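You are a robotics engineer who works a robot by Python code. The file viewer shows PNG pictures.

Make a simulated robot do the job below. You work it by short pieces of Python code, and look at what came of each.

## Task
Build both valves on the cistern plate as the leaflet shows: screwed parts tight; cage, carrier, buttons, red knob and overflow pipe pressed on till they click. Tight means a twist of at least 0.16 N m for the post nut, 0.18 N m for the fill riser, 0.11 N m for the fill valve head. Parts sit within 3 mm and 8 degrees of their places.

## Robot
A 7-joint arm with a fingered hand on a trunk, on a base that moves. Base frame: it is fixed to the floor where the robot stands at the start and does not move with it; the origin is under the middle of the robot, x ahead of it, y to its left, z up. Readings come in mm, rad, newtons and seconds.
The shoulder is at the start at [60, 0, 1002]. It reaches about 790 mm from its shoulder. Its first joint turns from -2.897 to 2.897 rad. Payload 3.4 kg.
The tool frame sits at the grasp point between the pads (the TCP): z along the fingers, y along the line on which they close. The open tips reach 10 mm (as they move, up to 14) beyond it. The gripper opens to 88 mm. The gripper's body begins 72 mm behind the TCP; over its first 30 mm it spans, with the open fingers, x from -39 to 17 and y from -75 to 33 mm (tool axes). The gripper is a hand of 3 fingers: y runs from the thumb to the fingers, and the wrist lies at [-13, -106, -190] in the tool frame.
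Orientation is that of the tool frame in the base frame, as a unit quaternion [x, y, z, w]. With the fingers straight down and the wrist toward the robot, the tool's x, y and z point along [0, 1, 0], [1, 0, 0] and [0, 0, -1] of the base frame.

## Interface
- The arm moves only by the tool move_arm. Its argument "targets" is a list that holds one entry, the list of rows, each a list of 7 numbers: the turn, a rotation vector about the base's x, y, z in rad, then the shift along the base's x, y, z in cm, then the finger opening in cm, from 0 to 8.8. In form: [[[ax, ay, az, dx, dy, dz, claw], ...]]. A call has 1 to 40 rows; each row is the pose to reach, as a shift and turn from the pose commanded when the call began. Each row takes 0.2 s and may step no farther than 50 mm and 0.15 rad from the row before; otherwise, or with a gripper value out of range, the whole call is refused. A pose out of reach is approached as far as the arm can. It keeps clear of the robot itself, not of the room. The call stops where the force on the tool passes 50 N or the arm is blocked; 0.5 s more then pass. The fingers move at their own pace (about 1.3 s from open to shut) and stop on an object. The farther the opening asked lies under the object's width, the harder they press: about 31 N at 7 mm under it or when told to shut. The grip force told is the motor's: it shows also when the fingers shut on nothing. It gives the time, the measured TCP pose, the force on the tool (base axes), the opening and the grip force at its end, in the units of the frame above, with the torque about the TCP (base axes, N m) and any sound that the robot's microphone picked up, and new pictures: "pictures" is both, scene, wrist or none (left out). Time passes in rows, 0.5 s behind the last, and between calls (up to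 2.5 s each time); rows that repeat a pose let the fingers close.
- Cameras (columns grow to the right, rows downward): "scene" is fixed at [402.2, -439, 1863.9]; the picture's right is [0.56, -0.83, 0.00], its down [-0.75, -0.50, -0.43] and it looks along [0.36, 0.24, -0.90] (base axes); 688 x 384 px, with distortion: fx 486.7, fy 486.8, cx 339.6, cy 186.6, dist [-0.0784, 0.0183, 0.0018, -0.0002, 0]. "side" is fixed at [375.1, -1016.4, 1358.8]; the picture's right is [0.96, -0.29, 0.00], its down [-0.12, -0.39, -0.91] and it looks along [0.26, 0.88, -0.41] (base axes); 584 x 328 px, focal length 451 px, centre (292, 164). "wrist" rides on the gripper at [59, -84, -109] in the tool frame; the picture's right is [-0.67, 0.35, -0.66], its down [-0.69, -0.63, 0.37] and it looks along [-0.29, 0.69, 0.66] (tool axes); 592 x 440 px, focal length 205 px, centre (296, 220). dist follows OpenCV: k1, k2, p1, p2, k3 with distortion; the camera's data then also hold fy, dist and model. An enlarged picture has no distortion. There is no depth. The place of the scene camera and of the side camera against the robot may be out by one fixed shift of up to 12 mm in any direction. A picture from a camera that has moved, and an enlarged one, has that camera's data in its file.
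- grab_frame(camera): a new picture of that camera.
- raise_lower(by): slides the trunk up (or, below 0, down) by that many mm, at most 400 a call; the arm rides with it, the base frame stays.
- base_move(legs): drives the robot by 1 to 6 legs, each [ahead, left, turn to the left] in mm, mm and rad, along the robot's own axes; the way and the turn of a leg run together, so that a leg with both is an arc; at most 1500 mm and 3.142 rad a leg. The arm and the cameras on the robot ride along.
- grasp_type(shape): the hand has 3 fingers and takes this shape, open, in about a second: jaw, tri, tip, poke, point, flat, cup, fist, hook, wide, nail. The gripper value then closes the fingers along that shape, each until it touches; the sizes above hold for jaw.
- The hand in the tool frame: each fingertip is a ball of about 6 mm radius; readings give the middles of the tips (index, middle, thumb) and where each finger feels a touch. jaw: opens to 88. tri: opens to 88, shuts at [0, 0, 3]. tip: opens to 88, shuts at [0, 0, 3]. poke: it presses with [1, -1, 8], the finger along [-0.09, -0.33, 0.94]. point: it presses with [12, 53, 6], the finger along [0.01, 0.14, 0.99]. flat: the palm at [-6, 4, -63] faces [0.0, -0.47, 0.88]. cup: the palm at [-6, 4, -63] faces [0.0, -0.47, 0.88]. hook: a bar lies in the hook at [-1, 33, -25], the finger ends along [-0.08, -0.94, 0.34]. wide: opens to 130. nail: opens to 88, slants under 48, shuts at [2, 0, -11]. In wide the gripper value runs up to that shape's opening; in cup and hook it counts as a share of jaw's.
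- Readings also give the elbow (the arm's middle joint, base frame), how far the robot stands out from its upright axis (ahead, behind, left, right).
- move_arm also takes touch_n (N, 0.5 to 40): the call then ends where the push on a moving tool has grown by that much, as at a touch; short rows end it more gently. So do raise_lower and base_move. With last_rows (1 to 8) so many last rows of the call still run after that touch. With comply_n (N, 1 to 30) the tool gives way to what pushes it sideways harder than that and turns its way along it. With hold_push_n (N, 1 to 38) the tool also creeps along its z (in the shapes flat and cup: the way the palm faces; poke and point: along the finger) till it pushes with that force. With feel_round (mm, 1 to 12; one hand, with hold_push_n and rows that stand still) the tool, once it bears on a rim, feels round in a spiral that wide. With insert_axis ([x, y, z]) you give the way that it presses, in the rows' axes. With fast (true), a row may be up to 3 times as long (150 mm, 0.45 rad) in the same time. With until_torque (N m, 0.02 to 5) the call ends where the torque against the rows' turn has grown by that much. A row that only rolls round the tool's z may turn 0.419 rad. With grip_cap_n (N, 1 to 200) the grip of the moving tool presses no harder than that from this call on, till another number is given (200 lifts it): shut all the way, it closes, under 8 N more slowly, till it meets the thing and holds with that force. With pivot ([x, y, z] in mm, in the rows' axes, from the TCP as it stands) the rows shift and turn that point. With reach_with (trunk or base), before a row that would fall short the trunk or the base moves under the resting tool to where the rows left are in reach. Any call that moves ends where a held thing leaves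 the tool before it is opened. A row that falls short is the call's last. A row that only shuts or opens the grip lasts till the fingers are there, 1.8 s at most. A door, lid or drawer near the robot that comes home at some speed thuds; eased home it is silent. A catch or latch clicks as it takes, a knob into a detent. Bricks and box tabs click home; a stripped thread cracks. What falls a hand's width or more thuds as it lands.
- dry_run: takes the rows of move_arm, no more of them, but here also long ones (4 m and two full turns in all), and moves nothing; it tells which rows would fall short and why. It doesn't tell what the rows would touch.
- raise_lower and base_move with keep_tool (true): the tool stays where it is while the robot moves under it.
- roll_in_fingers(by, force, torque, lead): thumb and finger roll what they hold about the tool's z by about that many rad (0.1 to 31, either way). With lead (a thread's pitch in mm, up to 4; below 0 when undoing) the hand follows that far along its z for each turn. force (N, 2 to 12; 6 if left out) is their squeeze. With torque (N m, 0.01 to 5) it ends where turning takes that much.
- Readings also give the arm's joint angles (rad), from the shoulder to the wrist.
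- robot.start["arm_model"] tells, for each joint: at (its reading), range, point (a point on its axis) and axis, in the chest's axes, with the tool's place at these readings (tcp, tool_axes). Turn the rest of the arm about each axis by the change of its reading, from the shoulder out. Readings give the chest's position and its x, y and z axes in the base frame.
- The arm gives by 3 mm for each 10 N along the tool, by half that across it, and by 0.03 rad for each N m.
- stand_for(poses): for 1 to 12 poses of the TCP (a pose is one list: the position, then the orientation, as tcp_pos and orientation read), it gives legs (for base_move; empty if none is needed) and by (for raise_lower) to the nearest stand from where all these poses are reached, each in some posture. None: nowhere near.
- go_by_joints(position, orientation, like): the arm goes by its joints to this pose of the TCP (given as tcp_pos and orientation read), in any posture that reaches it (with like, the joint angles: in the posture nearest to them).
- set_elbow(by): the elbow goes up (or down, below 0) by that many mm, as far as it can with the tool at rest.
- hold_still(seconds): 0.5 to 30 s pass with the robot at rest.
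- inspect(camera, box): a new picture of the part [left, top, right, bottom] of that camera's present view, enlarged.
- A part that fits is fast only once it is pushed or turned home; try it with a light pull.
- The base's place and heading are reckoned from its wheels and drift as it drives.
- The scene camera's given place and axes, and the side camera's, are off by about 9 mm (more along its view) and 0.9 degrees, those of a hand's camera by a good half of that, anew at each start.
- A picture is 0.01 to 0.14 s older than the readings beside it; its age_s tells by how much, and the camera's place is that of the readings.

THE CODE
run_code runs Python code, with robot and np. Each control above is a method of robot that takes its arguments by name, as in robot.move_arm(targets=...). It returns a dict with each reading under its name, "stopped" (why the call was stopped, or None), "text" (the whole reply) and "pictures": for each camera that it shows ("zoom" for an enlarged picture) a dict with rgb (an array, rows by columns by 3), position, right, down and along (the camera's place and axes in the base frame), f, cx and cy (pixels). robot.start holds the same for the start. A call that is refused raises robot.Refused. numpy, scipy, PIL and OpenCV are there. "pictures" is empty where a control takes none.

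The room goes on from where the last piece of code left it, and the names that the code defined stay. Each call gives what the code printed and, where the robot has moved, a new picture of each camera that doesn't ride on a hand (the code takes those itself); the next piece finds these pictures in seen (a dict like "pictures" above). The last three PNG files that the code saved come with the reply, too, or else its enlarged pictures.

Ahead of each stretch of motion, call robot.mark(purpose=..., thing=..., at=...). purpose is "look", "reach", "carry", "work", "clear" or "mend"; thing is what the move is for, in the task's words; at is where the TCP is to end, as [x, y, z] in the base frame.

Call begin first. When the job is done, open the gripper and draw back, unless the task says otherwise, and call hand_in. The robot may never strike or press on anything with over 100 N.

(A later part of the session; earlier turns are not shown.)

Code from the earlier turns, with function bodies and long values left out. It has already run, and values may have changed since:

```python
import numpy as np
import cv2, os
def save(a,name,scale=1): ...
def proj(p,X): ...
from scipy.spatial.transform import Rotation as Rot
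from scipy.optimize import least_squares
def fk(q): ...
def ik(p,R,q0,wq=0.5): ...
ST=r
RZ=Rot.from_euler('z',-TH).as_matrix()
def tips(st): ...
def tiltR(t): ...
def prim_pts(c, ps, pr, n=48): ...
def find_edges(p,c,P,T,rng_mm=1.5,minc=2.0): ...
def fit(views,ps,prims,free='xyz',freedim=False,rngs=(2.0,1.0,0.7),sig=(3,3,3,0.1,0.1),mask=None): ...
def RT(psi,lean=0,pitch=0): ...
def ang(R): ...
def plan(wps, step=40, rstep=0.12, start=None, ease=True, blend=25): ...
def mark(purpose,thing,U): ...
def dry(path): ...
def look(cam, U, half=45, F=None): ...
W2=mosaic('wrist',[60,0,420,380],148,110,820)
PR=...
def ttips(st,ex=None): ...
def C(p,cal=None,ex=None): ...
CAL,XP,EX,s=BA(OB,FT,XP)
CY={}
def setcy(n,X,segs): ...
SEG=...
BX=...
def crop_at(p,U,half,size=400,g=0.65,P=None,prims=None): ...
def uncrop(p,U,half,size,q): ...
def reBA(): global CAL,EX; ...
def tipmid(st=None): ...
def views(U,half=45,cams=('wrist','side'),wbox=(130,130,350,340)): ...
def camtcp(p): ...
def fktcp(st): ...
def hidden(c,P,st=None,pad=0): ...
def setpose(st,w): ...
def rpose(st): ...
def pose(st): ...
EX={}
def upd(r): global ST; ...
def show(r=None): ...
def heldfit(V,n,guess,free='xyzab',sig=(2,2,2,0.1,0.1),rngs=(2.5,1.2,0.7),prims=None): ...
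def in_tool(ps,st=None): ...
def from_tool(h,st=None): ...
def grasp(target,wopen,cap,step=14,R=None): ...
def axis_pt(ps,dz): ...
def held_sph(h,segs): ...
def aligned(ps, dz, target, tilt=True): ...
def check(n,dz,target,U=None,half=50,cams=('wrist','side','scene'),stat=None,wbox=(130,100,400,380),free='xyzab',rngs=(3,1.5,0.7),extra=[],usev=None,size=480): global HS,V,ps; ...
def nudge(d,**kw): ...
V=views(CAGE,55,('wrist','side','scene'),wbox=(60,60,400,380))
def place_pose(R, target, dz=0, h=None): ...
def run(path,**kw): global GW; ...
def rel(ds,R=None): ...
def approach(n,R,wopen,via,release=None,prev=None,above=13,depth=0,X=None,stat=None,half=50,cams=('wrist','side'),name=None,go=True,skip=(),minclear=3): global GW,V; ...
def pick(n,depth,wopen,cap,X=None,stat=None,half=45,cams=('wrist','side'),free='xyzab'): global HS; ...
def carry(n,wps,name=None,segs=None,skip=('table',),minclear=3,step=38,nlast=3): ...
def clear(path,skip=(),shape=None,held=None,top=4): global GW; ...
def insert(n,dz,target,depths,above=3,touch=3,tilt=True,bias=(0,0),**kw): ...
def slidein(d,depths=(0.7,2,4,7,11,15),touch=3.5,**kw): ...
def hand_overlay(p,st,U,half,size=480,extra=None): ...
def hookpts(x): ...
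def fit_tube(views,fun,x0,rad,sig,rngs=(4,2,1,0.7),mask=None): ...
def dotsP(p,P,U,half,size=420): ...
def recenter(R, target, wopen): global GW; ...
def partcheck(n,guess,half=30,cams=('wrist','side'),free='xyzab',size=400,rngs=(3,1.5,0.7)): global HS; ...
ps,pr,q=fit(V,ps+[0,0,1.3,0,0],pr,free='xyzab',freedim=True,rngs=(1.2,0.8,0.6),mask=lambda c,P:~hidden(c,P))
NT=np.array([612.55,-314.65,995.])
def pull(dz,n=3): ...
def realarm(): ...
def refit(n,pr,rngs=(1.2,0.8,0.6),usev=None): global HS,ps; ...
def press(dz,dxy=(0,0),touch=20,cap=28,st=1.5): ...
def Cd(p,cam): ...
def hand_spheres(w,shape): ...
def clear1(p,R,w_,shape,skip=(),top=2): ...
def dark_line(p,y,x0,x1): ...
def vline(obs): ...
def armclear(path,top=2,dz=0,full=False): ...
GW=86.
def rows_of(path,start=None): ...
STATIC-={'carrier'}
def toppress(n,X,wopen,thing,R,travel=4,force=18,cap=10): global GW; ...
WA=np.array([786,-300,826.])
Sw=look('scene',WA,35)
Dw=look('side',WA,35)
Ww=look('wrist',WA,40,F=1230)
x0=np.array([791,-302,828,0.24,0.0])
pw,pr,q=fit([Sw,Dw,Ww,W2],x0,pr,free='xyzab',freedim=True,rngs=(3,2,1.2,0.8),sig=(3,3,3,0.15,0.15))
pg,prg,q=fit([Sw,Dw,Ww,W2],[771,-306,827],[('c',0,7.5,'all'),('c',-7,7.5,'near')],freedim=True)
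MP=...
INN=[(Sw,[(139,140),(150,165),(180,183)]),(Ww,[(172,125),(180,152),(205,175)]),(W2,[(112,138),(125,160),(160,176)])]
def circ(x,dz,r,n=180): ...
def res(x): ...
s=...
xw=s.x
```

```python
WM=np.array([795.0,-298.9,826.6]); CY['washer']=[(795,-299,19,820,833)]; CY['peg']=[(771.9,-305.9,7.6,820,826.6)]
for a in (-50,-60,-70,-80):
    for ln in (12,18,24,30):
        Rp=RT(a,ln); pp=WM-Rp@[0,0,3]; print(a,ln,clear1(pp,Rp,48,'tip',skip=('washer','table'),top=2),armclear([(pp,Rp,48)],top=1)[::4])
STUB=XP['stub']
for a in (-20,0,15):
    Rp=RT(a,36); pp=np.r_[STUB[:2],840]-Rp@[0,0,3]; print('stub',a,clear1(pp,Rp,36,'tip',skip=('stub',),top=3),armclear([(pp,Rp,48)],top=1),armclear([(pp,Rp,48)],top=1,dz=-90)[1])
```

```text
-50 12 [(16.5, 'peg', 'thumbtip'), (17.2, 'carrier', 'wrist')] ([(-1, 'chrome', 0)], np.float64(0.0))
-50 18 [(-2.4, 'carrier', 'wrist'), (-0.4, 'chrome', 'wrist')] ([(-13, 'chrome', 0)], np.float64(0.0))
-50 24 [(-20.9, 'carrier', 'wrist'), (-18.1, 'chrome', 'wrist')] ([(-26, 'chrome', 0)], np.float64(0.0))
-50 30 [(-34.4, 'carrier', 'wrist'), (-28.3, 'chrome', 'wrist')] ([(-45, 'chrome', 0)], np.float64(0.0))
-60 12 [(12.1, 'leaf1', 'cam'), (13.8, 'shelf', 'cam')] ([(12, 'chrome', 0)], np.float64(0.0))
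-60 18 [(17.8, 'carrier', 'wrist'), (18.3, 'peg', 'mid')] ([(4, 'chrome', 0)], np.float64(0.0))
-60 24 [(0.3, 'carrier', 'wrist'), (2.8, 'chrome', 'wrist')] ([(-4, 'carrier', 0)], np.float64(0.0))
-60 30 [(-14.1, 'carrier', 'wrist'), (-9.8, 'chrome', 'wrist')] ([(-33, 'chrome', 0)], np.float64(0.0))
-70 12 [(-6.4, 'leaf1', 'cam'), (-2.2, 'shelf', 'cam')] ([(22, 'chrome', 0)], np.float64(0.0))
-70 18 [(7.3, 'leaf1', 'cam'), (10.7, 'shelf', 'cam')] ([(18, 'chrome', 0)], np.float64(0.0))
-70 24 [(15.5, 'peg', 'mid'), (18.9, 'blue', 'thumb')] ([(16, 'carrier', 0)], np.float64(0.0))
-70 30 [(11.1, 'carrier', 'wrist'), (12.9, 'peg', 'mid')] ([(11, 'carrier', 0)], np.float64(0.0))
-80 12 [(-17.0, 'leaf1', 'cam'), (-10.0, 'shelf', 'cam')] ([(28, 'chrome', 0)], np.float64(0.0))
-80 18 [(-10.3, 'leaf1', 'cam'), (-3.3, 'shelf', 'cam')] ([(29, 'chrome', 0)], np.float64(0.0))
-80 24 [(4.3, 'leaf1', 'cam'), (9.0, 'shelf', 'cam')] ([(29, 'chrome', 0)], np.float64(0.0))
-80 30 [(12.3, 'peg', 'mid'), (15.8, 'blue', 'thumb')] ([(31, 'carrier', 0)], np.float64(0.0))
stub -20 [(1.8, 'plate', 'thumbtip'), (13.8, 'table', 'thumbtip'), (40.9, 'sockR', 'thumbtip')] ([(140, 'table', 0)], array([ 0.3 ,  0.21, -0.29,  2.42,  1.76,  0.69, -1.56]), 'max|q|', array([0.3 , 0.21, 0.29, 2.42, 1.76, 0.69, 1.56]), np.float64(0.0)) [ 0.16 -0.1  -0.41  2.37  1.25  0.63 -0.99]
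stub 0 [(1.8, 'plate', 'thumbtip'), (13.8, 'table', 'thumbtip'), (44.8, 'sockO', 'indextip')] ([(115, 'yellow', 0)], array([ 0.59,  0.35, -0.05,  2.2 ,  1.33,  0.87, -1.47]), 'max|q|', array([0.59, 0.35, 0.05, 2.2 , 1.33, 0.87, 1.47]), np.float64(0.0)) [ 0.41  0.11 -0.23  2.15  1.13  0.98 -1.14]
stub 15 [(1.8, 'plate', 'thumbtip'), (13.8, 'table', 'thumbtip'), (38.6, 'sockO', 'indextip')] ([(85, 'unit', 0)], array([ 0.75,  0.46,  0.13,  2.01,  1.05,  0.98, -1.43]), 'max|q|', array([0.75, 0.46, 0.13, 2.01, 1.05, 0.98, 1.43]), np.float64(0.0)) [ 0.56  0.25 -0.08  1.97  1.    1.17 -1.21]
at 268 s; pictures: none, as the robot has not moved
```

```python
def armclear(path,top=2,dz=0,full=False):
    q=np.array(ST['joint angles']); A=RZ@np.array(ST['chest axes']).T; o=RZ@np.array(ST['chest position'])+[0,0,dz]; res={}; Q=[]; es=[]
    for k,(p,R,w_) in enumerate(path):
        q,e=ik(A.T@(p-o),A.T@R,q); Q.append(q); es.append(e); J=fk(q)[2]@A.T+o; P=np.linspace(J[3],J[5],24); r=np.linspace(46,35,24)
        for n in list(CY)+list(BX):
            if n in CY: d=np.min([np.hypot(np.clip(np.hypot(P[:,0]-u,P[:,1]-v)-rr,0,None),np.clip(np.maximum(a-P[:,2],P[:,2]-b),0,None))-r for u,v,rr,a,b in CY[n]])
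            else: d=(np.linalg.norm(np.clip(np.maximum(np.array(BX[n][0])-P,P-np.array(BX[n][1])),0,None),axis=1)-r).min()
            if n not in res or d<res[n][0]: res[n]=(round(float(d)),k)
    return sorted([(v[0],n,v[1]) for n,v in res.items()])[:top],q.round(2),'elbow',J[3].round(),round(max(es),1)
XP['washer']=np.r_[xw[:5]]; XP['washer'][:3]=[795.3,-298.8,828.9]; XP['washer'][3]=0.21
p,R=pose(ST); Rw=RT(-63,16)
via=[(p+[0,0,22],None,0.1),([680,-285,1060],RT(-35,6),30),([755,-283,940],RT(-60,15),48),([775,-290,885],Rw,48)]
gw=GW; GW=0.1; b=plan(via+[(WM+[0,0,25],Rw,48)]); print(len(b),clear(b[1:],top=5),armclear(b)); dry(b); GW=gw
```

```text
15 [(9.0, 'teal', 'thumbtip', 0), (12.9, 'washer', 'thumbtip', 13), (13.9, 'shelf', 'index', 11), (14.5, 'leaf1', 'cam', 13), (19.1, 'chrome', 'thumbtip', 0)] ([(18, 'chrome', 14), (20, 'teal', 14)], array([-0.22,  0.69,  0.11,  1.47, -0.95,  0.85,  2.11]), 'elbow', array([ 429., -331., 1173.]), np.float64(0.0))
dry: every row is in reach
fingertips at the last pose, as now bent (base frame): [[841.0, -135.0, 847.0], [821.0, -147.0, 895.0], [833.0, -134.0, 847.0]]
at 268 s; pictures: scene, side
```

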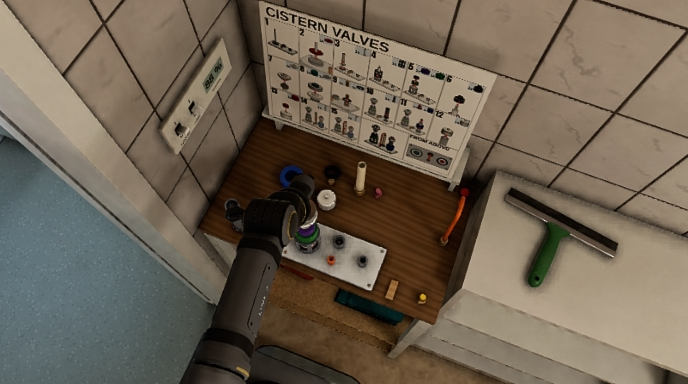

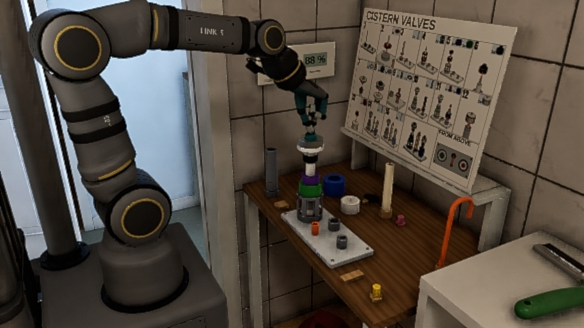

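```python
gw=GW; GW=0.1
for dz in (0,100):
  for a,ln in ((-63,16),(-70,22),(-58,10),(-50,4)):
    Rw=RT(a,ln); pp=WM-Rw@[0,0,3]
    b=plan([([680,-285,1060],RT(-35,6),30),([755,-283,940],Rw,48),([775,-290,885],Rw,48),(pp,Rw,48)],start=(p+[0,0,max(dz,22)],R))
    print(dz,a,ln,clear1(pp,Rw,48,'tip',skip=('washer','table'),top=2),armclear(b,dz=dz))
GW=gw
```

```text
0 -63 16 [(15.2, 'leaf1', 'cam'), (17.2, 'shelf', 'cam')] ([(5, 'chrome', 14), (9, 'teal', 14)], array([-0.23,  0.73,  0.1 ,  1.49, -0.99,  0.82,  2.16]), 'elbow', array([ 435., -328., 1166.]), np.float64(0.0))
0 -70 22 [(16.3, 'peg', 'mid'), (16.6, 'leaf1', 'cam')] ([(5, 'chrome', 15), (12, 'carrier', 15)], array([-0.25,  0.72,  0.09,  1.52, -1.06,  0.82,  2.4 ]), 'elbow', array([ 433., -324., 1167.]), np.float64(0.0))
0 -58 10 [(11.7, 'leaf1', 'cam'), (13.2, 'shelf', 'cam')] ([(9, 'chrome', 13), (11, 'teal', 13)], array([-0.22,  0.75,  0.11,  1.42, -0.93,  0.86,  1.96]), 'elbow', array([ 440., -329., 1160.]), np.float64(0.0))
0 -50 4 [(15.4, 'leaf1', 'cam'), (16.4, 'shelf', 'cam')] ([(10, 'chrome', 13), (11, 'teal', 13)], array([-0.2 ,  0.77,  0.13,  1.37, -0.9 ,  0.88,  1.75]), 'elbow', array([ 444., -331., 1157.]), np.float64(0.0))
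100 -63 16 [(15.2, 'leaf1', 'cam'), (17.2, 'shelf', 'cam')] ([(17, 'chrome', 14), (22, 'teal', 14)], array([-0.27,  0.96,  0.04,  1.44, -1.14,  0.7 ,  2.39]), 'elbow', array([ 467., -312., 1214.]), np.float64(0.0))
100 -70 22 [(16.3, 'peg', 'mid'), (16.6, 'leaf1', 'cam')] ([(16, 'chrome', 15), (23, 'carrier', 15)], array([-0.3 ,  0.96,  0.03,  1.47, -1.2 ,  0.72,  2.63]), 'elbow', array([ 465., -306., 1214.]), np.float64(0.0))
100 -58 10 [(11.7, 'leaf1', 'cam'), (13.2, 'shelf', 'cam')] ([(22, 'chrome', 13), (26, 'teal', 13)], array([-0.25,  0.98,  0.07,  1.38, -1.06,  0.74,  2.16]), 'elbow', array([ 470., -316., 1210.]), np.float64(0.0))
100 -50 4 [(15.4, 'leaf1', 'cam'), (16.4, 'shelf', 'cam')] ([(25, 'chrome', 13), (27, 'teal', 13)], array([-0.23,  0.99,  0.09,  1.34, -1.04,  0.75,  1.95]), 'elbow', array([ 473., -319., 1207.]), np.float64(0.0))
at 268 s; pictures: none, as the robot has not moved
```

```python
mark('clear','teal button',p+[0,0,110]); upd(robot.raise_lower(by=110)); GW=0.1
Rw=RT(-53,7); STATIC-={'chrome','teal'}
via=[([690,-285,1060],RT(-35,4),30),([752,-283,945],Rw,48),([778,-291,885],Rw,48)]
print(armclear(plan(via+[(WM+[0,0,25],Rw,48)])))
approach('washer',Rw,48,via,name='black washer',cams=('wrist','side','scene'),half=45,above=20,stat=['pink','over','head','blue'])
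print(ST['fingertips'],realarm())
```

```text
t 270.5 p [ 613.2 -316.1 1149.6] rd [ 0.   1.2 -0.7] ang [ 0.1 -0.3 -0.1] F [ 0.9 -1.1  0.3] T [-0.04 -0.   -0.01] w 0.2 g 10.2 q [-0.11 -0.3   0.06  2.05 -0.13  0.75  0.24]
([(38, 'chrome', 13), (40, 'teal', 13)], array([-0.24,  0.95,  0.06,  1.38, -1.02,  0.73,  2.01]), 'elbow', array([ 466., -317., 1226.]), np.float64(0.0))
[(4.9, 'shelf', 'index', 11), (9.9, 'leaf1', 'index', 11), (12.9, 'washer', 'thumbtip', 13), (22.5, 'table', 'thumbtip', 13)] 14
t 274.2 p [ 797.4 -297.3  853.8] rd [ 0.5 -1.1  1. ] ang [-53.2   7.1  -0.1] F [ 0.6 -0.1 -0.6] T [0.01 0.03 0.  ] w 46.5 g 0.0 q [-0.21  0.95  0.12  1.37 -1.07  0.77  2.03] joints allow a turn about the tool's z of: [0.873, -0.698]
   miss [2.4 1.7 1.9]
locate [-0.2  0.2  1.5  0.2  0.4  0.7] inl 66 76 med 0.07 ['blue', 'head']
tips [[816.1, -320.9, 852.3], [778.5, -271.9, 853.1]] part [ 795.3 -298.8  828.9    0.2    0.1]
[[0.5, 30.4, 3.0], [-7.2, -2.9, -40.1], [-0.1, -31.4, 2.1]] (array([ 469., -324., 1226.]), array([ 704., -235., 1041.]), [(40, 'chrome', 0), (41, 'teal', 0)])
at 274 s; pictures: scene, side, a.png
```

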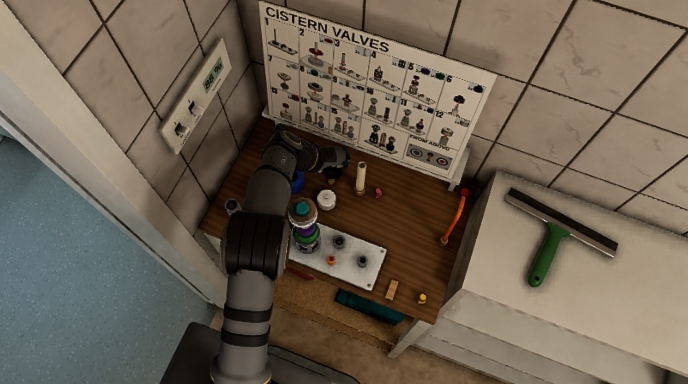

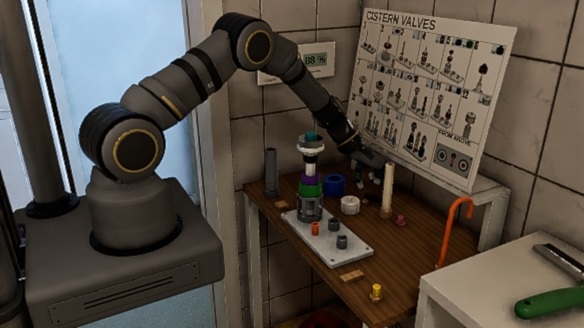

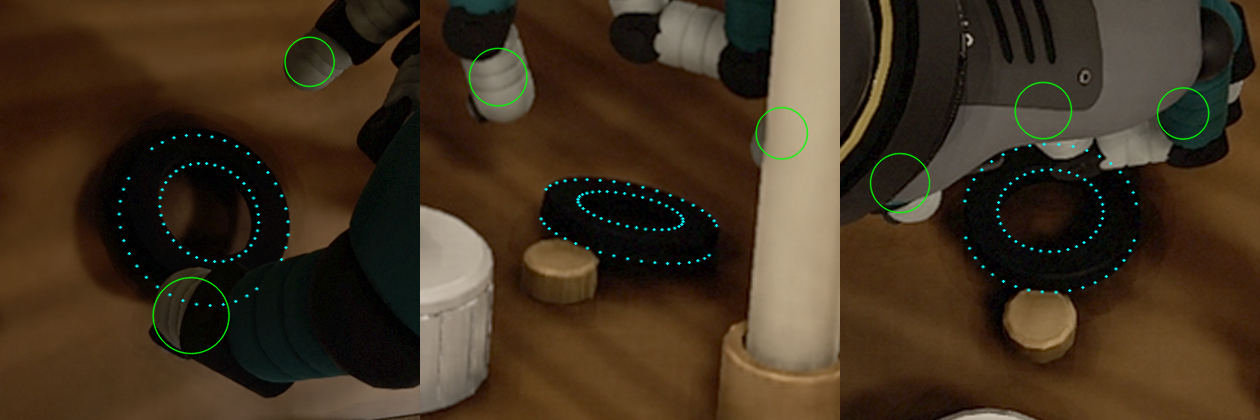

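```python
def locate2(W,names,tipobs,rngs=(3,1.5,0.8),sig=(2,4),e0=None):
    st=W['st']; k=st['clock']; e=np.zeros(6) if e0 is None else np.array(e0,float)
    def ft(x): return np.concatenate([(proj(C(v),ttips(st,{k:x})[i])-uv)*np.linalg.norm(tips(st)[i]-C(v)['position'])/v['f']/0.6*3 for v,i,uv in tipobs]+[np.zeros(0)])
    e=least_squares(lambda x:np.r_[ft(x),x/np.repeat(sig,3)*3],e).x
    for rg in rngs:
        c=C(W,ex={k:e}); E=[]; EX[k]=e
        for n in names:
            X=np.array(list(XP[n])+[0]*(5-len(XP[n])))
            for pr in PR[n]:
                P,T=prim_pts(c,X,pr)
                if ((P-c['position'])@c['along']).min()<20: continue
                uv,nn,ok=find_edges(W,c,P,T,rg); ok&=~hidden(c,P,st)
                if ok.any(): E.append((P[ok],uv[ok],nn[ok],n))
        P=np.vstack([a[0] for a in E]); uv=np.vstack([a[1] for a in E]); nn=np.vstack([a[2] for a in E]); kk=((P-c['position'])@c['along'])/c['f']
        def f(x):
            a=((proj(C(W,ex={k:x}),P)-uv)*nn).sum(1)*kk/0.25
            return np.r_[np.sign(a)*np.sqrt(np.log1p(a*a)),ft(x),x/np.repeat(sig,3)*3]
        s=least_squares(f,e); e=s.x
    EX[k]=e; print('locate2',e.round(1),'tips',(ft(e)/5).round(1),sorted(set(a[3] for a in E)))
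XP['peg']=pg[:3]; PR['peg']=[('c',0,7.56,'all'),('c',-6.3,7.6,'near')]
Uc=XP['washer'][:3]
locate2(V[0],['blue','head','peg'],[(V[1],2,uncrop(V[1],Uc,45,420,(82,94))),(V[2],2,uncrop(V[2],Uc,45,420,(73,196)))])
save(np.hstack([crop_at(v,Uc,45,420,g=0.45,P=ttips(ST),prims=[(XP['washer'],PR['washer']),(XP['peg'],PR['peg'])]) for v in V]),'a.png'); print(ttips(ST).round(1))
```

```text
locate2 [-1.3 -2.6 -1.  -0.3 -0.1 -1.6] tips [-0.3 -0.2 -0.6  0.1] ['blue', 'head']
[[ 815.  -323.8  849.9]
 [ 784.6 -304.7  891.7]
 [ 777.5 -274.7  850.6]]
at 274 s; pictures: a.png
```

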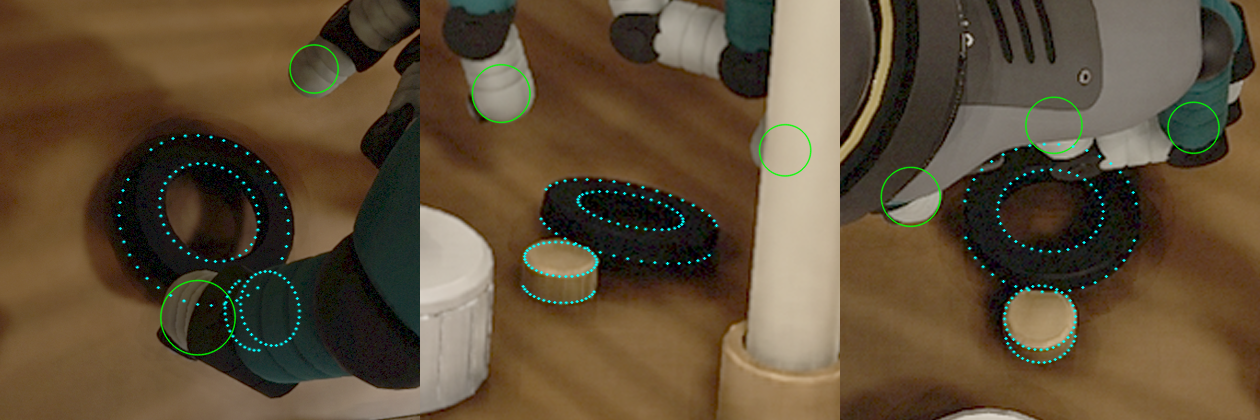

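```python
d=np.array([794.8,-298.9,826.3])-tipmid(); print(d)
run(rel([d*[1,1,0.3],d*[1,1,0.55],d*[1,1,0.75],d*[1,1,0.88],d*[1,1,0.95],d]),touch_n=2.5)
p,R=pose(ST); V=views(WM,35,('side',)); save(crop_at(V[0],WM,35,500,g=0.45,prims=[(XP['washer'],PR['washer'])]),'a.png'); print(ST['fingertips'])
```

```text
[ -1.40866094   0.31476103 -23.9474975 ]
t 276.4 p [ 794.2 -299.1  830.5] rd [-0.7  1.1 -1.2] ang [-53.1   7.   -0. ] F [-0.4  0.5  2.2] T [0.04 0.   0.03] w 47.4 g 0.0 q [-0.2   1.    0.13  1.36 -1.13  0.75  2.09] touch: [-, -, [-4.5, -32.7, 9.0]] joints allow a turn about the tool's z of: [0.873, -0.524] stopped in row 6: the force on the tool changed by as much as was asked; the commanded pose now lies on the row's line, as far along as the tool got
   miss [-1.7 -2.1  0.7]
[[0.5, 30.4, 3.0], [-7.2, -2.9, -40.1], [-0.1, -31.4, 2.1]]
at 276 s; pictures: scene, side, a.png
```

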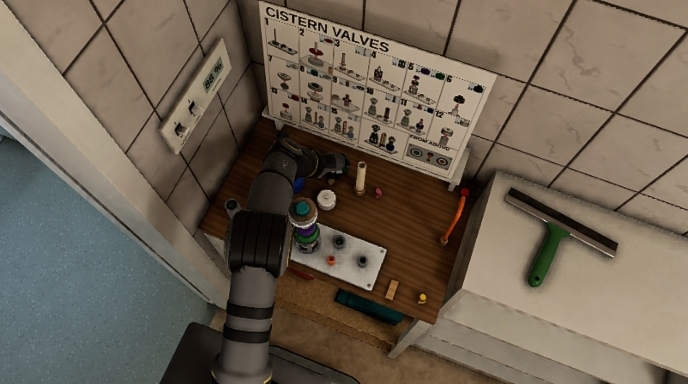

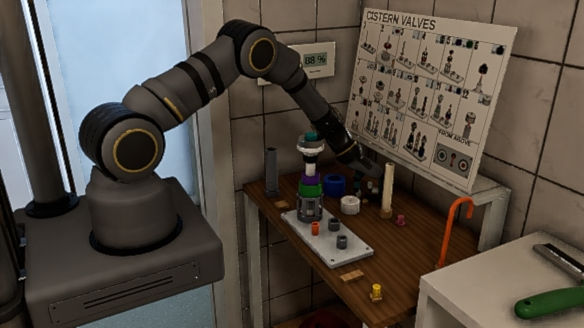

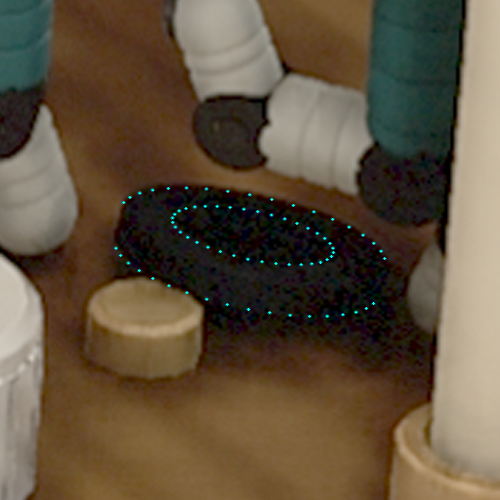

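```python
p,R=pose(ST); e=p+[0.8,0.9,1.0]
run([(e,R,GW),(e,R,0)],grip_cap_n=8); print(ST['fingertips'])
V=views(WM,40,('wrist','side','scene'),wbox=(130,130,350,340)); EX[ST['clock']]=np.array([-0.5,-1.8,-1.3,0,0,0])
save(np.hstack([crop_at(v,WM,35,460,g=0.42,P=ttips(ST),prims=[(XP['washer'],PR['washer'])]) for v in V]),'a.png')
```

```text
t 278.1 p [ 794.7 -296.3  829.6] rd [-1.6  0.4  0.2] ang [-53.2   7.2  -0.2] F [-0.1  0.8  0.5] T [-0.01  0.02  0.01] w 30.2 g 7.8 q [-0.21  1.    0.13  1.36 -1.13  0.75  2.09] touch: [[-0.3, 18.2, 3.5], -, [1.9, -20.0, 2.7]] joints allow a turn about the tool's z of: [0.873, -0.524]
   miss [-0.3  1.9 -2. ]
[[0.5, 20.7, 3.9], [-7.3, -3.6, -45.3], [0.6, -23.9, 2.1]]
at 278 s; pictures: scene, side, a.png
```

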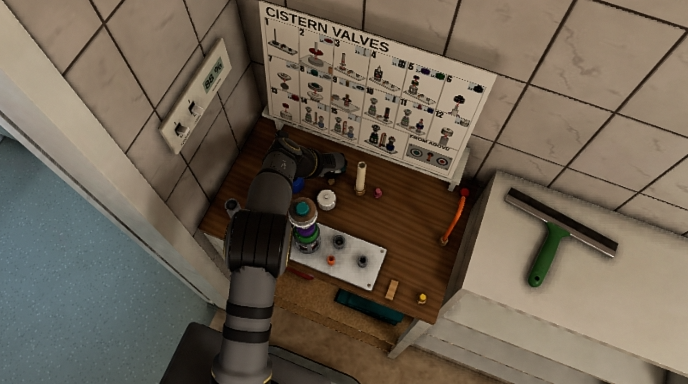

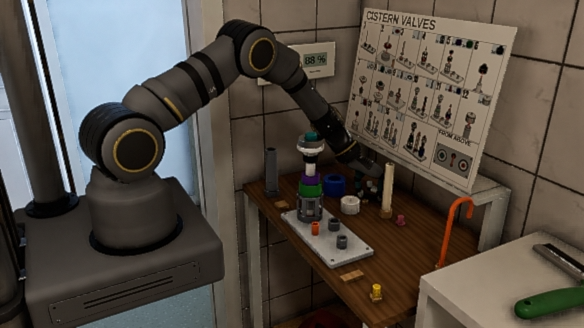

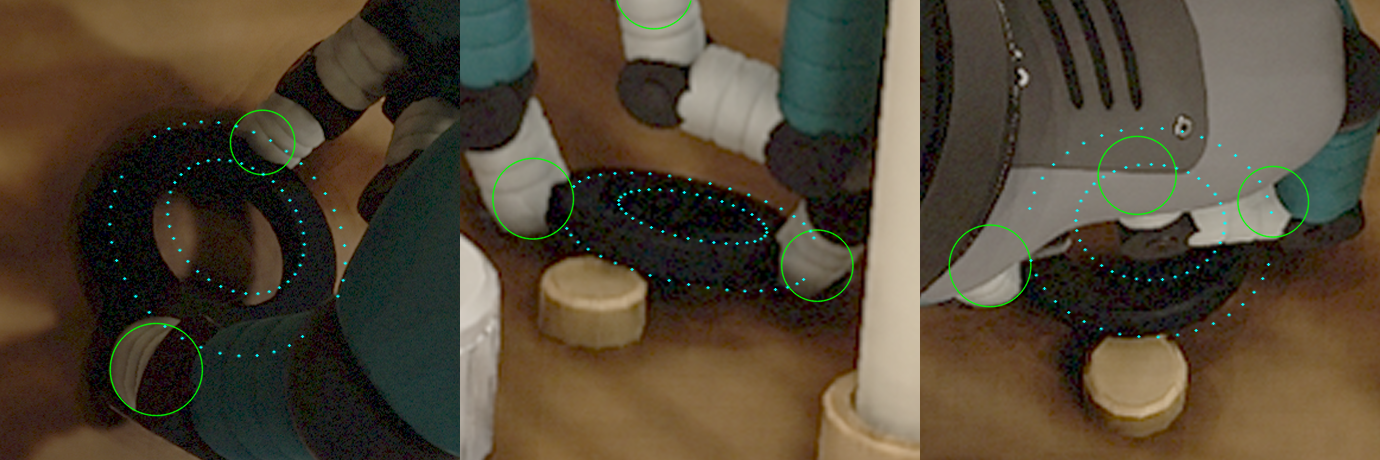

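```python
HS=in_tool(np.r_[794.0,-297.0,829,0.21,0.06]); CY.pop('washer'); SEG['washer']=[(18.7,-5,0)]
def level(psi,h=None):
    h=h or HS; R=RT(psi); a=R@h[1]; ax=np.cross(a,[0,0,1]); return Rot.from_rotvec(ax/np.linalg.norm(ax)*np.arccos(a[2])).as_matrix()@R
p,R=pose(ST)
for psi in (-10,10):
    R2=level(psi); e=place_pose(R2,STUB+[0,0,5+10])
    wps=[(p+[-6,0,25],),([760,-288,890],),([735,-300,985],RT(-40,9)),([700,-390,990],RT(-15,12)),([630,-440,930],R2),(e+[0,0,22],),(e,)]
    pa=plan(wps,blend=18); print(ang(R2),len(pa),clear(pa[1:],held=held_sph(HS,SEG['washer']),top=5,skip=('table','peg')),armclear(pa)); dry(pa)
```

```text
[-9.2 18.8 -4.9] 15 [(8.0, 'stub', 'thumbtip', 13), (16.5, 'shelf', 'palm', 0), (22.0, 'leaf1', 'palm', 0), (23.4, 'blue', 'thumbtip', 0), (24.9, 'plate', 'thumbtip', 13)] ([(34, 'chrome', 0), (37, 'teal', 0)], array([ 1.18,  0.58,  0.7 ,  2.41, -0.61, -0.35,  0.26]), 'elbow', array([ 329., -521., 1306.]), np.float64(0.0))
dry: every row is in reach
fingertips at the last pose, as now bent (base frame): [[709.0, -312.0, 866.0], [682.0, -335.0, 908.0], [664.0, -313.0, 864.0]]
[10.8 18.8 -4.9] 16 [(8.0, 'stub', 'thumbtip', 14), (16.5, 'shelf', 'palm', 0), (22.2, 'leaf1', 'index', 1), (23.3, 'blue', 'thumb', 0), (24.9, 'plate', 'thumbtip', 14)] ([(35, 'chrome', 0), (37, 'teal', 0)], array([ 1.62,  1.05,  1.11,  2.24, -0.86,  0.14, -0.11]), 'elbow', array([ 266., -611., 1220.]), np.float64(0.0))
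dry: every row is in reach
fingertips at the last pose, as now bent (base frame): [[708.0, -305.0, 866.0], [690.0, -335.0, 908.0], [666.0, -321.0, 864.0]]
at 278 s; pictures: scene, side
```

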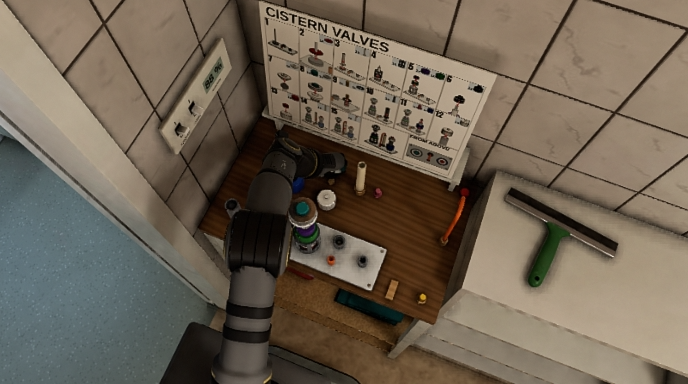

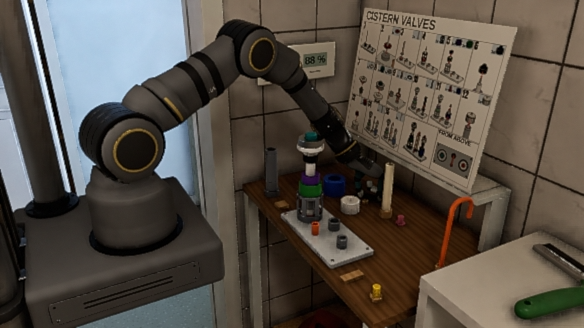

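```python
R2=level(-8); e=place_pose(R2,STUB+[0,0,5+14]); DZ=190
wps=[(p+[-6,0,25],),([760,-288,890],),([735,-300,985],RT(-40,9)),([695,-385,1045],RT(-18,14)),(e+[0,0,DZ],R2)]
pa=plan(wps,blend=18); print(len(pa),clear(pa[1:],held=held_sph(HS,SEG['washer']),top=4,skip=('table','peg')),armclear(pa), clear1(e,R2,36,'tip',top=3))
mark('carry','black washer',e); run(pa)
if ST['grasp_force']>4:
    upd(robot.raise_lower(by=-DZ))
    check('washer',-5,STUB,U=STUB+[0,0,5],half=35,wbox=(60,60,400,380),size=480,extra=['stub'],rngs=(3,1.5,0.7),stat=list(STATIC))
```

```text
13 [(16.4, 'shelf', 'palm', 0), (21.8, 'leaf1', 'palm', 0), (23.5, 'blue', 'thumbtip', 0), (27.2, 'head', 'held', 0)] ([(34, 'chrome', 0), (36, 'teal', 0)], array([ 0.59, -0.18,  0.1 ,  2.31,  1.  ,  0.59, -0.97]), 'elbow', array([ 235., -367., 1365.]), np.float64(0.0)) [(11.5, 'stub', 'thumbtip'), (28.9, 'plate', 'thumbtip'), (40.9, 'table', 'thumbtip')]
t 281.8 p [ 610.8 -447.2 1062.8] rd [-0.8  0.6 -0.4] ang [-7.1 19.  -4.7] F [-0.  -0.1 -1. ] T [ 0.02 -0.   -0.01] w 29.1 g 8.3 q [ 0.73 -0.18  0.22  2.31  1.03  0.62 -0.99] touch: [[-0.7, 16.9, 3.1], -, [-0.3, -19.0, 2.8]] joints allow a turn about the tool's z of: [3.142, -3.491]
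   miss [-1.5 -2.4  0.8]
t 284.4 p [ 611.2 -445.3  873.3] rd [-0.7 -2.1 -0.3] ang [-7.  19.  -4.7] F [ 0.3 -0.4 -0.6] T [ 0.02 -0.02 -0.03] w 29.1 g 7.9 q [ 0.79 -0.19  0.28  2.31  1.04  0.63 -1.  ] touch: [[-1.4, 17.4, 3.1], -, [0.2, -18.8, 3.2]]
locate [-1.5 -1.6 -0.7 -0.5  0.6 -0.8] inl 535 648 med 0.18 ['blue', 'head', 'over', 'pink', 'post', 'sockO', 'sockR', 'stub']
held [ 608.939 -445.67   872.216   -0.018    0.003] (0.12, 112, 138) target-point [  2.2    1.32 -13.53]
at 284 s; pictures: scene, side, a.png
```

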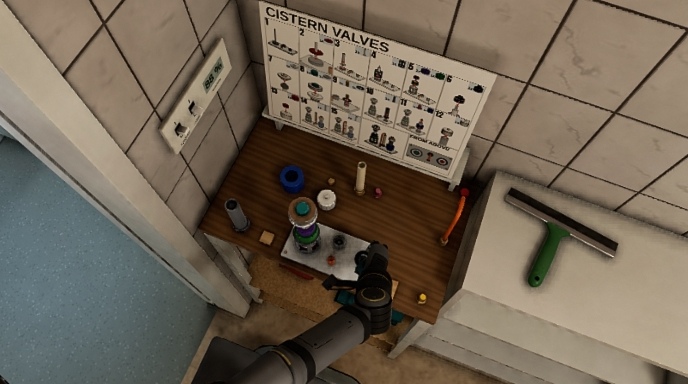

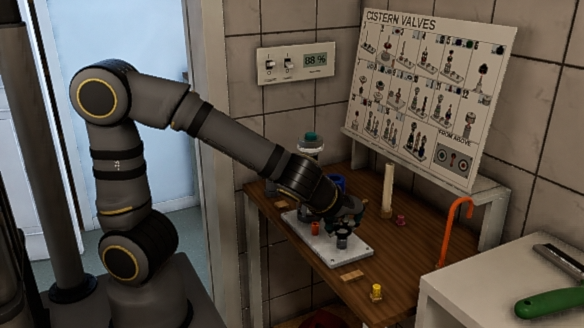

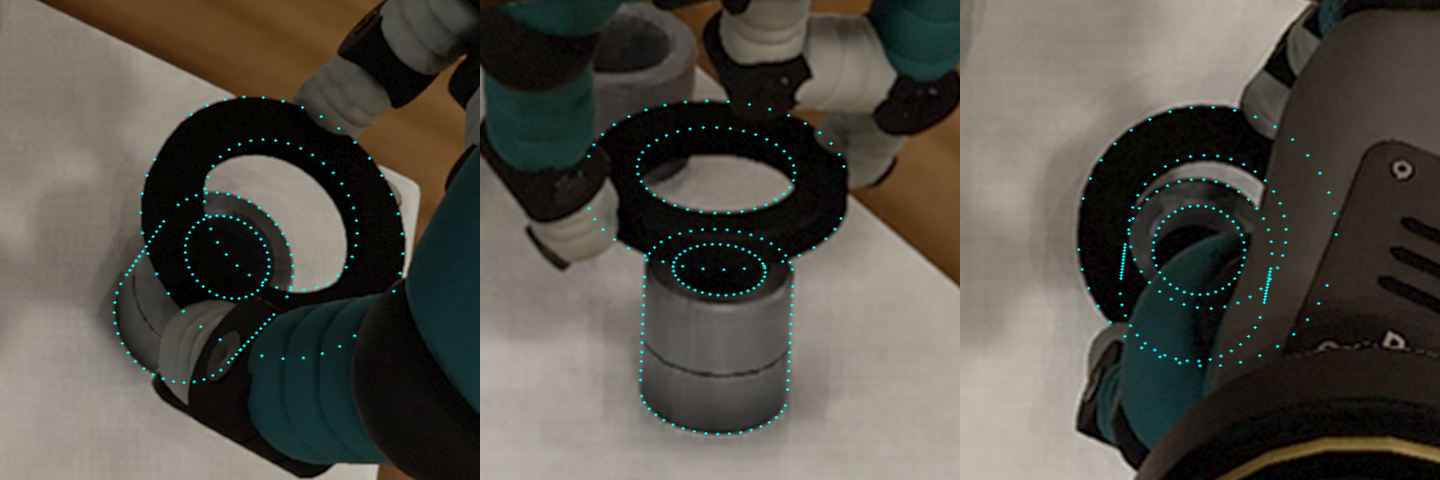

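```python
refit('washer',[('c',0,18.6,'far'),('c',-5,18.6,'near'),('c',0,11.5,'near'),('c',-5,11.5,'far')])
SB=list(STATIC)
def near(n,dz,target,above=1.8,gain=0.8,tilt=True,**kw):
    d=(np.array(target)-axis_pt(ps,dz))[:2]
    e,Re=aligned(ps,dz,np.array(target)+np.r_[-(1-gain)*d,above],tilt); run(plan([(e,Re)],step=5,rstep=0.04,ease=False))
    check(n,dz,target,**kw)
kw=dict(U=STUB+[0,0,0],half=32,wbox=(60,60,400,380),size=380,extra=['stub'],rngs=(2,1.2,0.7),stat=SB)
near('washer',-5,STUB,**kw)
```

```text
[ 609.06  -445.809  872.231   -0.008    0.017] (0.07, 177, 181) [['c', 0.0, 18.8, 'far'], ['c', -4.8, 18.7, 'near'], ['c', 0.0, 11.6, 'near'], ['c', -4.7, 11.7, 'far']]
t 285.4 p [ 613.3 -443.8  860.9] rd [-0.3 -1.  -0.5] ang [-7.  19.7 -4.3] F [-0.1  0.3 -0.5] T [0.01 0.02 0.01] w 29.0 g 8.4 q [ 0.78 -0.15  0.28  2.32  1.09  0.6  -1.05] touch: [[-1.1, 16.9, 3.1], -, [-0.7, -18.9, 3.4]] joints allow a turn about the tool's z of: [0.349, -3.491]
   miss [ 0.4  0.3 -0.6]
locate [-1.5 -0.7 -0.8 -0.6  0.1 -1.5] inl 509 592 med 0.15 ['blue', 'head', 'over', 'pink', 'post', 'sockO', 'sockR', 'stub']
held [ 611.209 -443.553  859.591   -0.006    0.002] (0.07, 176, 184) target-point [-0.01 -0.81 -0.9 ]
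at 285 s; pictures: scene, side, a.png
```

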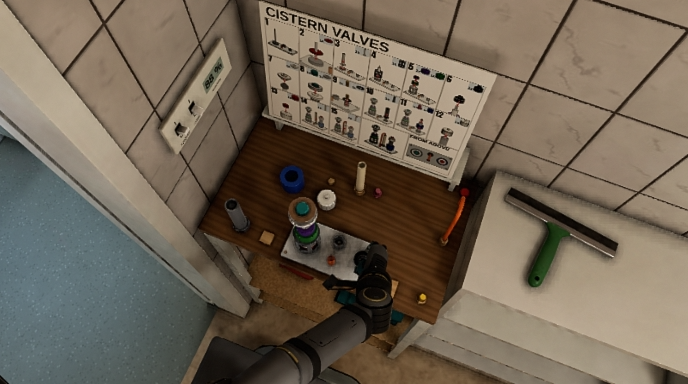

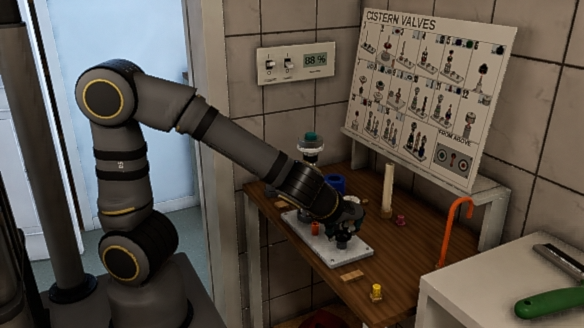

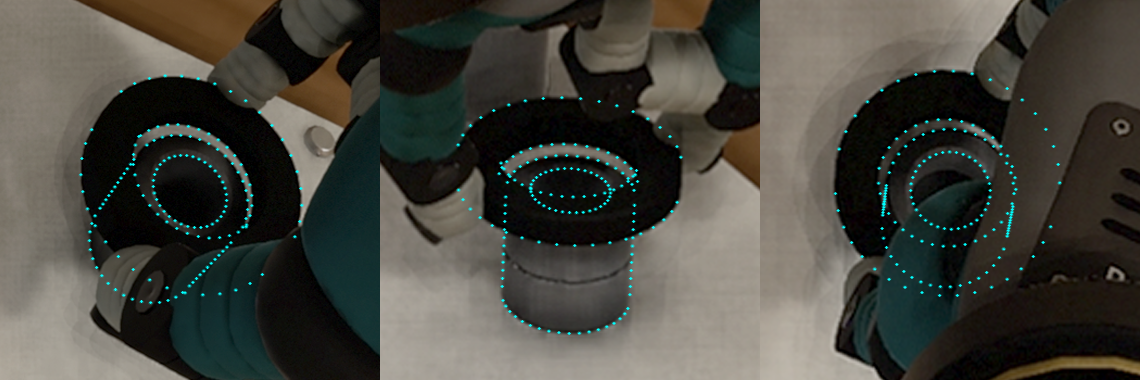

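```python
d=np.array([0,-0.6,0]); run(rel([d+[0,0,-z] for z in (0,1,2.2,4,7,11,15,17.5)]),touch_n=2.5)
check('washer',-5,np.r_[STUB[:2],832.5],**kw); print(ttips(ST).round(1))
```

```text
t 287.8 p [ 612.9 -446.4  844.8] rd [-0.9 -0.1 -0.7] ang [-7.2 19.7 -4.2] F [-0.7  2.4  1.1] T [0.02 0.03 0.03] w 29.2 g 7.8 q [ 0.77 -0.11  0.27  2.34  1.15  0.57 -1.13] touch: [[-1.4, 17.0, 2.9], -, [1.6, -20.4, 2.8]] joints allow a turn about the tool's z of: [0.175, -3.491] stopped in row 8: the force on the tool changed by as much as was asked; the commanded pose now lies on the row's line, as far along as the tool got
   miss [-0.4 -2.   1.4]
locate [-0.8  0.1 -0.5 -1.2 -1.4 -0.8] inl 512 595 med 0.14 ['blue', 'head', 'over', 'pink', 'post', 'sockO', 'sockR', 'stub']
held [ 611.56  -445.048  843.714   -0.023   -0.116] (0.13, 119, 147) target-point [-0.45  0.1  -6.25]
[[ 633.  -447.6  842.3]
 [ 603.4 -467.9  887.7]
 [ 589.5 -442.3  840.5]]
at 288 s; pictures: scene, side, a.png
```

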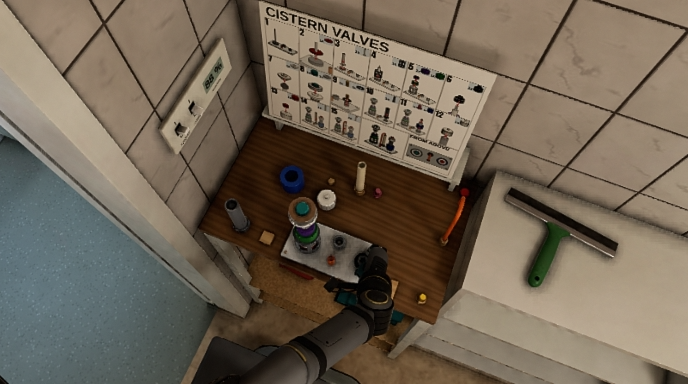

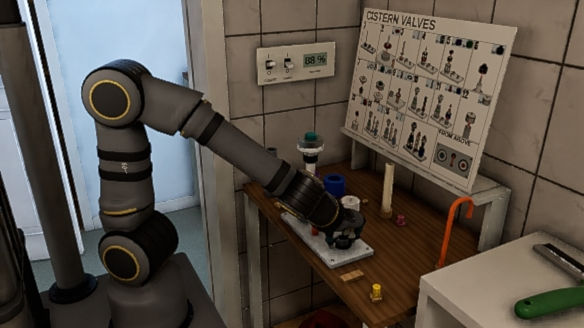

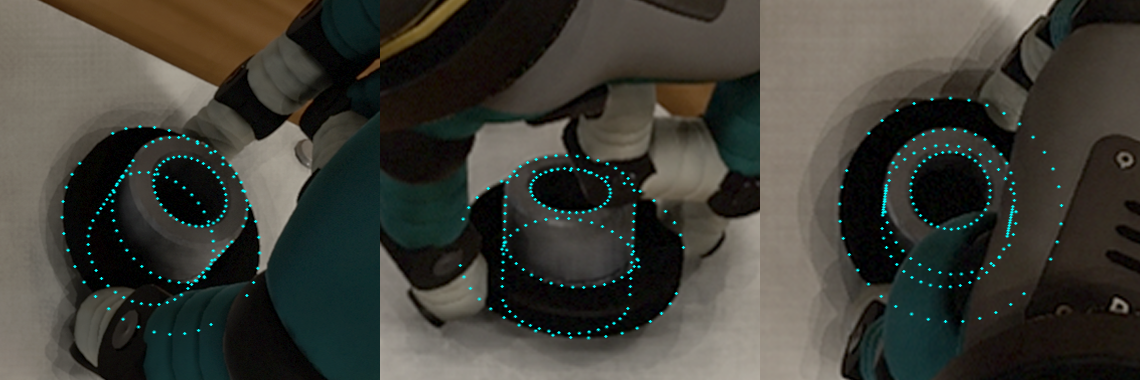

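```python
p,R=pose(ST); XP['washer']=np.r_[STUB[:2],837.3]; setcy('washer',XP['washer'],SEG['washer']); Ry=RT(-12)
approach('yellow',Ry,26,[(p+[0,1,28],),([595,-540,885],Ry,30)],release=48,prev='black washer',name='yellow filter',cams=('wrist','side','scene'),half=35,above=12,stat=['yellow','stub','sockO','sockR','post','pink','over'],skip=('washer',))
Vs=[look('side',STUB,30),look('scene',STUB,30)]
w_,q=heldfit(Vs,'washer',np.r_[XP['washer'],0,0],prims=[('c',0,18.8,'far2'),('c',-4.8,18.7,'near')]); print(w_.round(3),q)
save(np.hstack([crop_at(v,STUB+[0,0,-10],30,360,g=0.5) for v in Vs]),'b.png')
```

```text
[(6.6, 'plate', 'thumbtip', 0), (10.3, 'stub', 'thumbtip', 0), (11.2, 'yellow', 'thumbtip', 7), (18.6, 'table', 'thumbtip', 0)] 8
t 289.4 p [ 613.  -446.6  844.8] rd [-1.  -0.2 -0.6] ang [-7.2 19.7 -4.1] F [0.4 0.4 1.2] T [-0.04 -0.01 -0.01] w 50.7 g 0.1 q [ 0.77 -0.11  0.27  2.34  1.15  0.57 -1.13] touch: [-, -, [-4.3, -37.5, 9.7]] joints allow a turn about the tool's z of: [0.175, -3.491]
   miss [ 0.1 -0.3  0. ]
t 291.6 p [ 585.2 -588.2  860.7] rd [-1.6 -0.5  0.4] ang [-12.3   0.3   0.1] F [-1.1  0.   0. ] T [0.02 0.02 0.01] w 23.6 g 0.1 q [ 0.93 -0.04  0.21  2.13  0.61  0.55 -0.94] joints allow a turn about the tool's z of: [0.175, -2.793]
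   miss [-0.1  0.8 -2.2]
locate [ -2.1   0.2   1.2 -10.3   0.1  -4.6] inl 136 140 med 0.09 ['stub', 'yellow']
tips [[601.8, -592.1, 857.6], [564.3, -584.0, 860.0]] part [ 585.3 -588.9  847.9]
[ 610.76  -444.047  837.531    0.004   -0.003] (0.07, 76, 76)
at 292 s; pictures: scene, side, a.png, b.png
```

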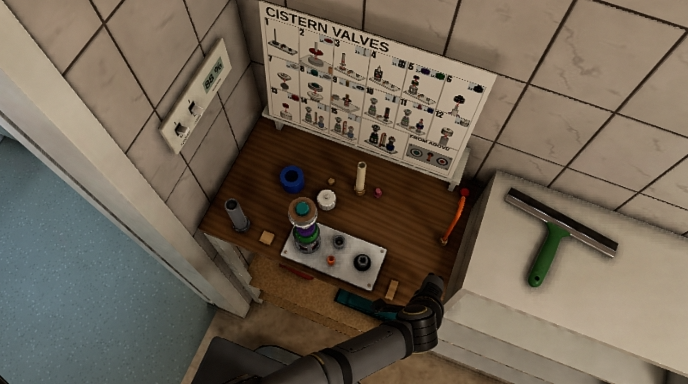

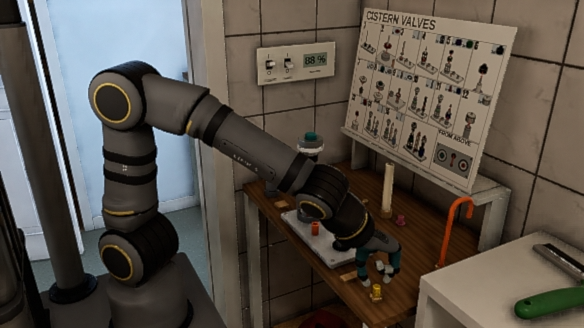

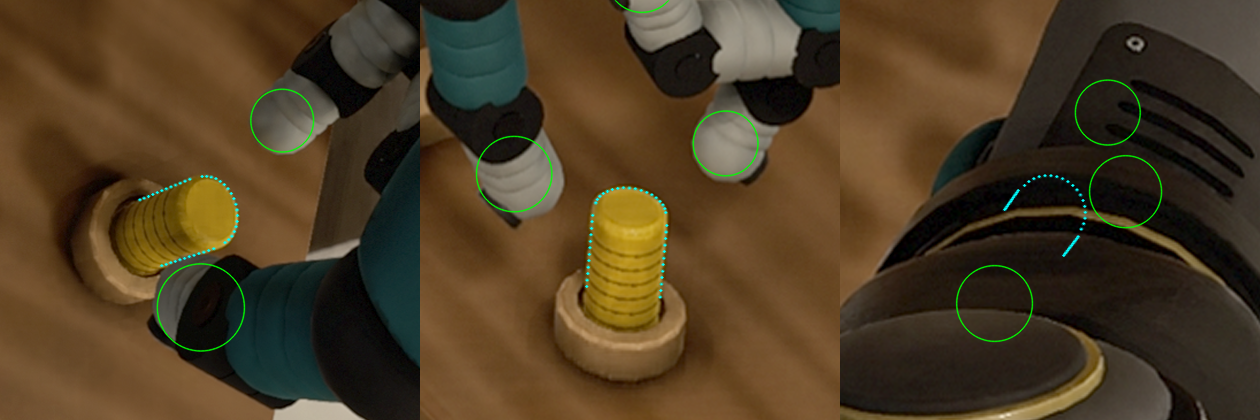

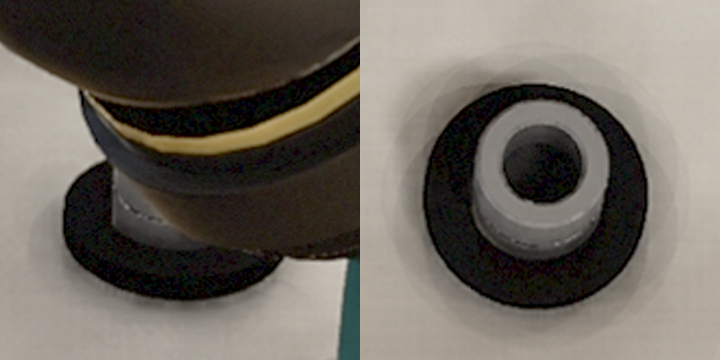

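```python
Uc=XP['yellow']
locate2(V[0],['yellow','stub'],[(V[1],2,uncrop(V[1],Uc,35,420,(106,182))),(V[1],0,uncrop(V[1],Uc,35,420,(307,148)))],e0=EX[ST['clock']]); print(ttips(ST).round(1))
pick('yellow',5.5,24,8,stat=['stub'],cams=('wrist','side'),half=30,free='xyz')
```

```text
locate2 [-1.4 -0.5  0.2  0.2  0.3  3.3] tips [-1.1 -0.4  0.6  0.1] ['stub', 'yellow']
[[ 602.6 -592.6  856.6]
 [ 579.3 -595.8  900.3]
 [ 564.9 -584.9  859.1]]
shift [  1.6  -0.2 -15.5]
t 294.3 p [ 585.8 -589.5  845.9] rd [-0.  -1.2  0.9] ang [-12.3   0.3   0.1] F [ 0.4 -0.1  0.3] T [-0.01 -0.01  0.  ] w 8.7 g 7.7 q [ 0.92 -0.01  0.2   2.15  0.64  0.51 -0.98] touch: [[1.2, 4.2, 3.6], -, [-0.6, -8.0, 1.6]] joints allow a turn about the tool's z of: [0.175, -2.967]
   miss [-1.  -1.2  0.8]
locate [-0.5  0.8 -0.2  0.1  0.   0.2] inl 57 58 med 0.07 ['stub']
held [ 584.004 -587.329  848.024    0.      -0.   ] (0.14, 57, 66) target-point [ 1.32 -1.61 -0.17]
in tool [ 1.1 -1.5 -2.3] [ 0.005 -0.002 -1.   ] [[1.1, 9.2, 3.8], [-8.2, -3.0, -44.4], [-0.3, -11.9, 2.1]]
at 294 s; pictures: scene, side, a.png
```

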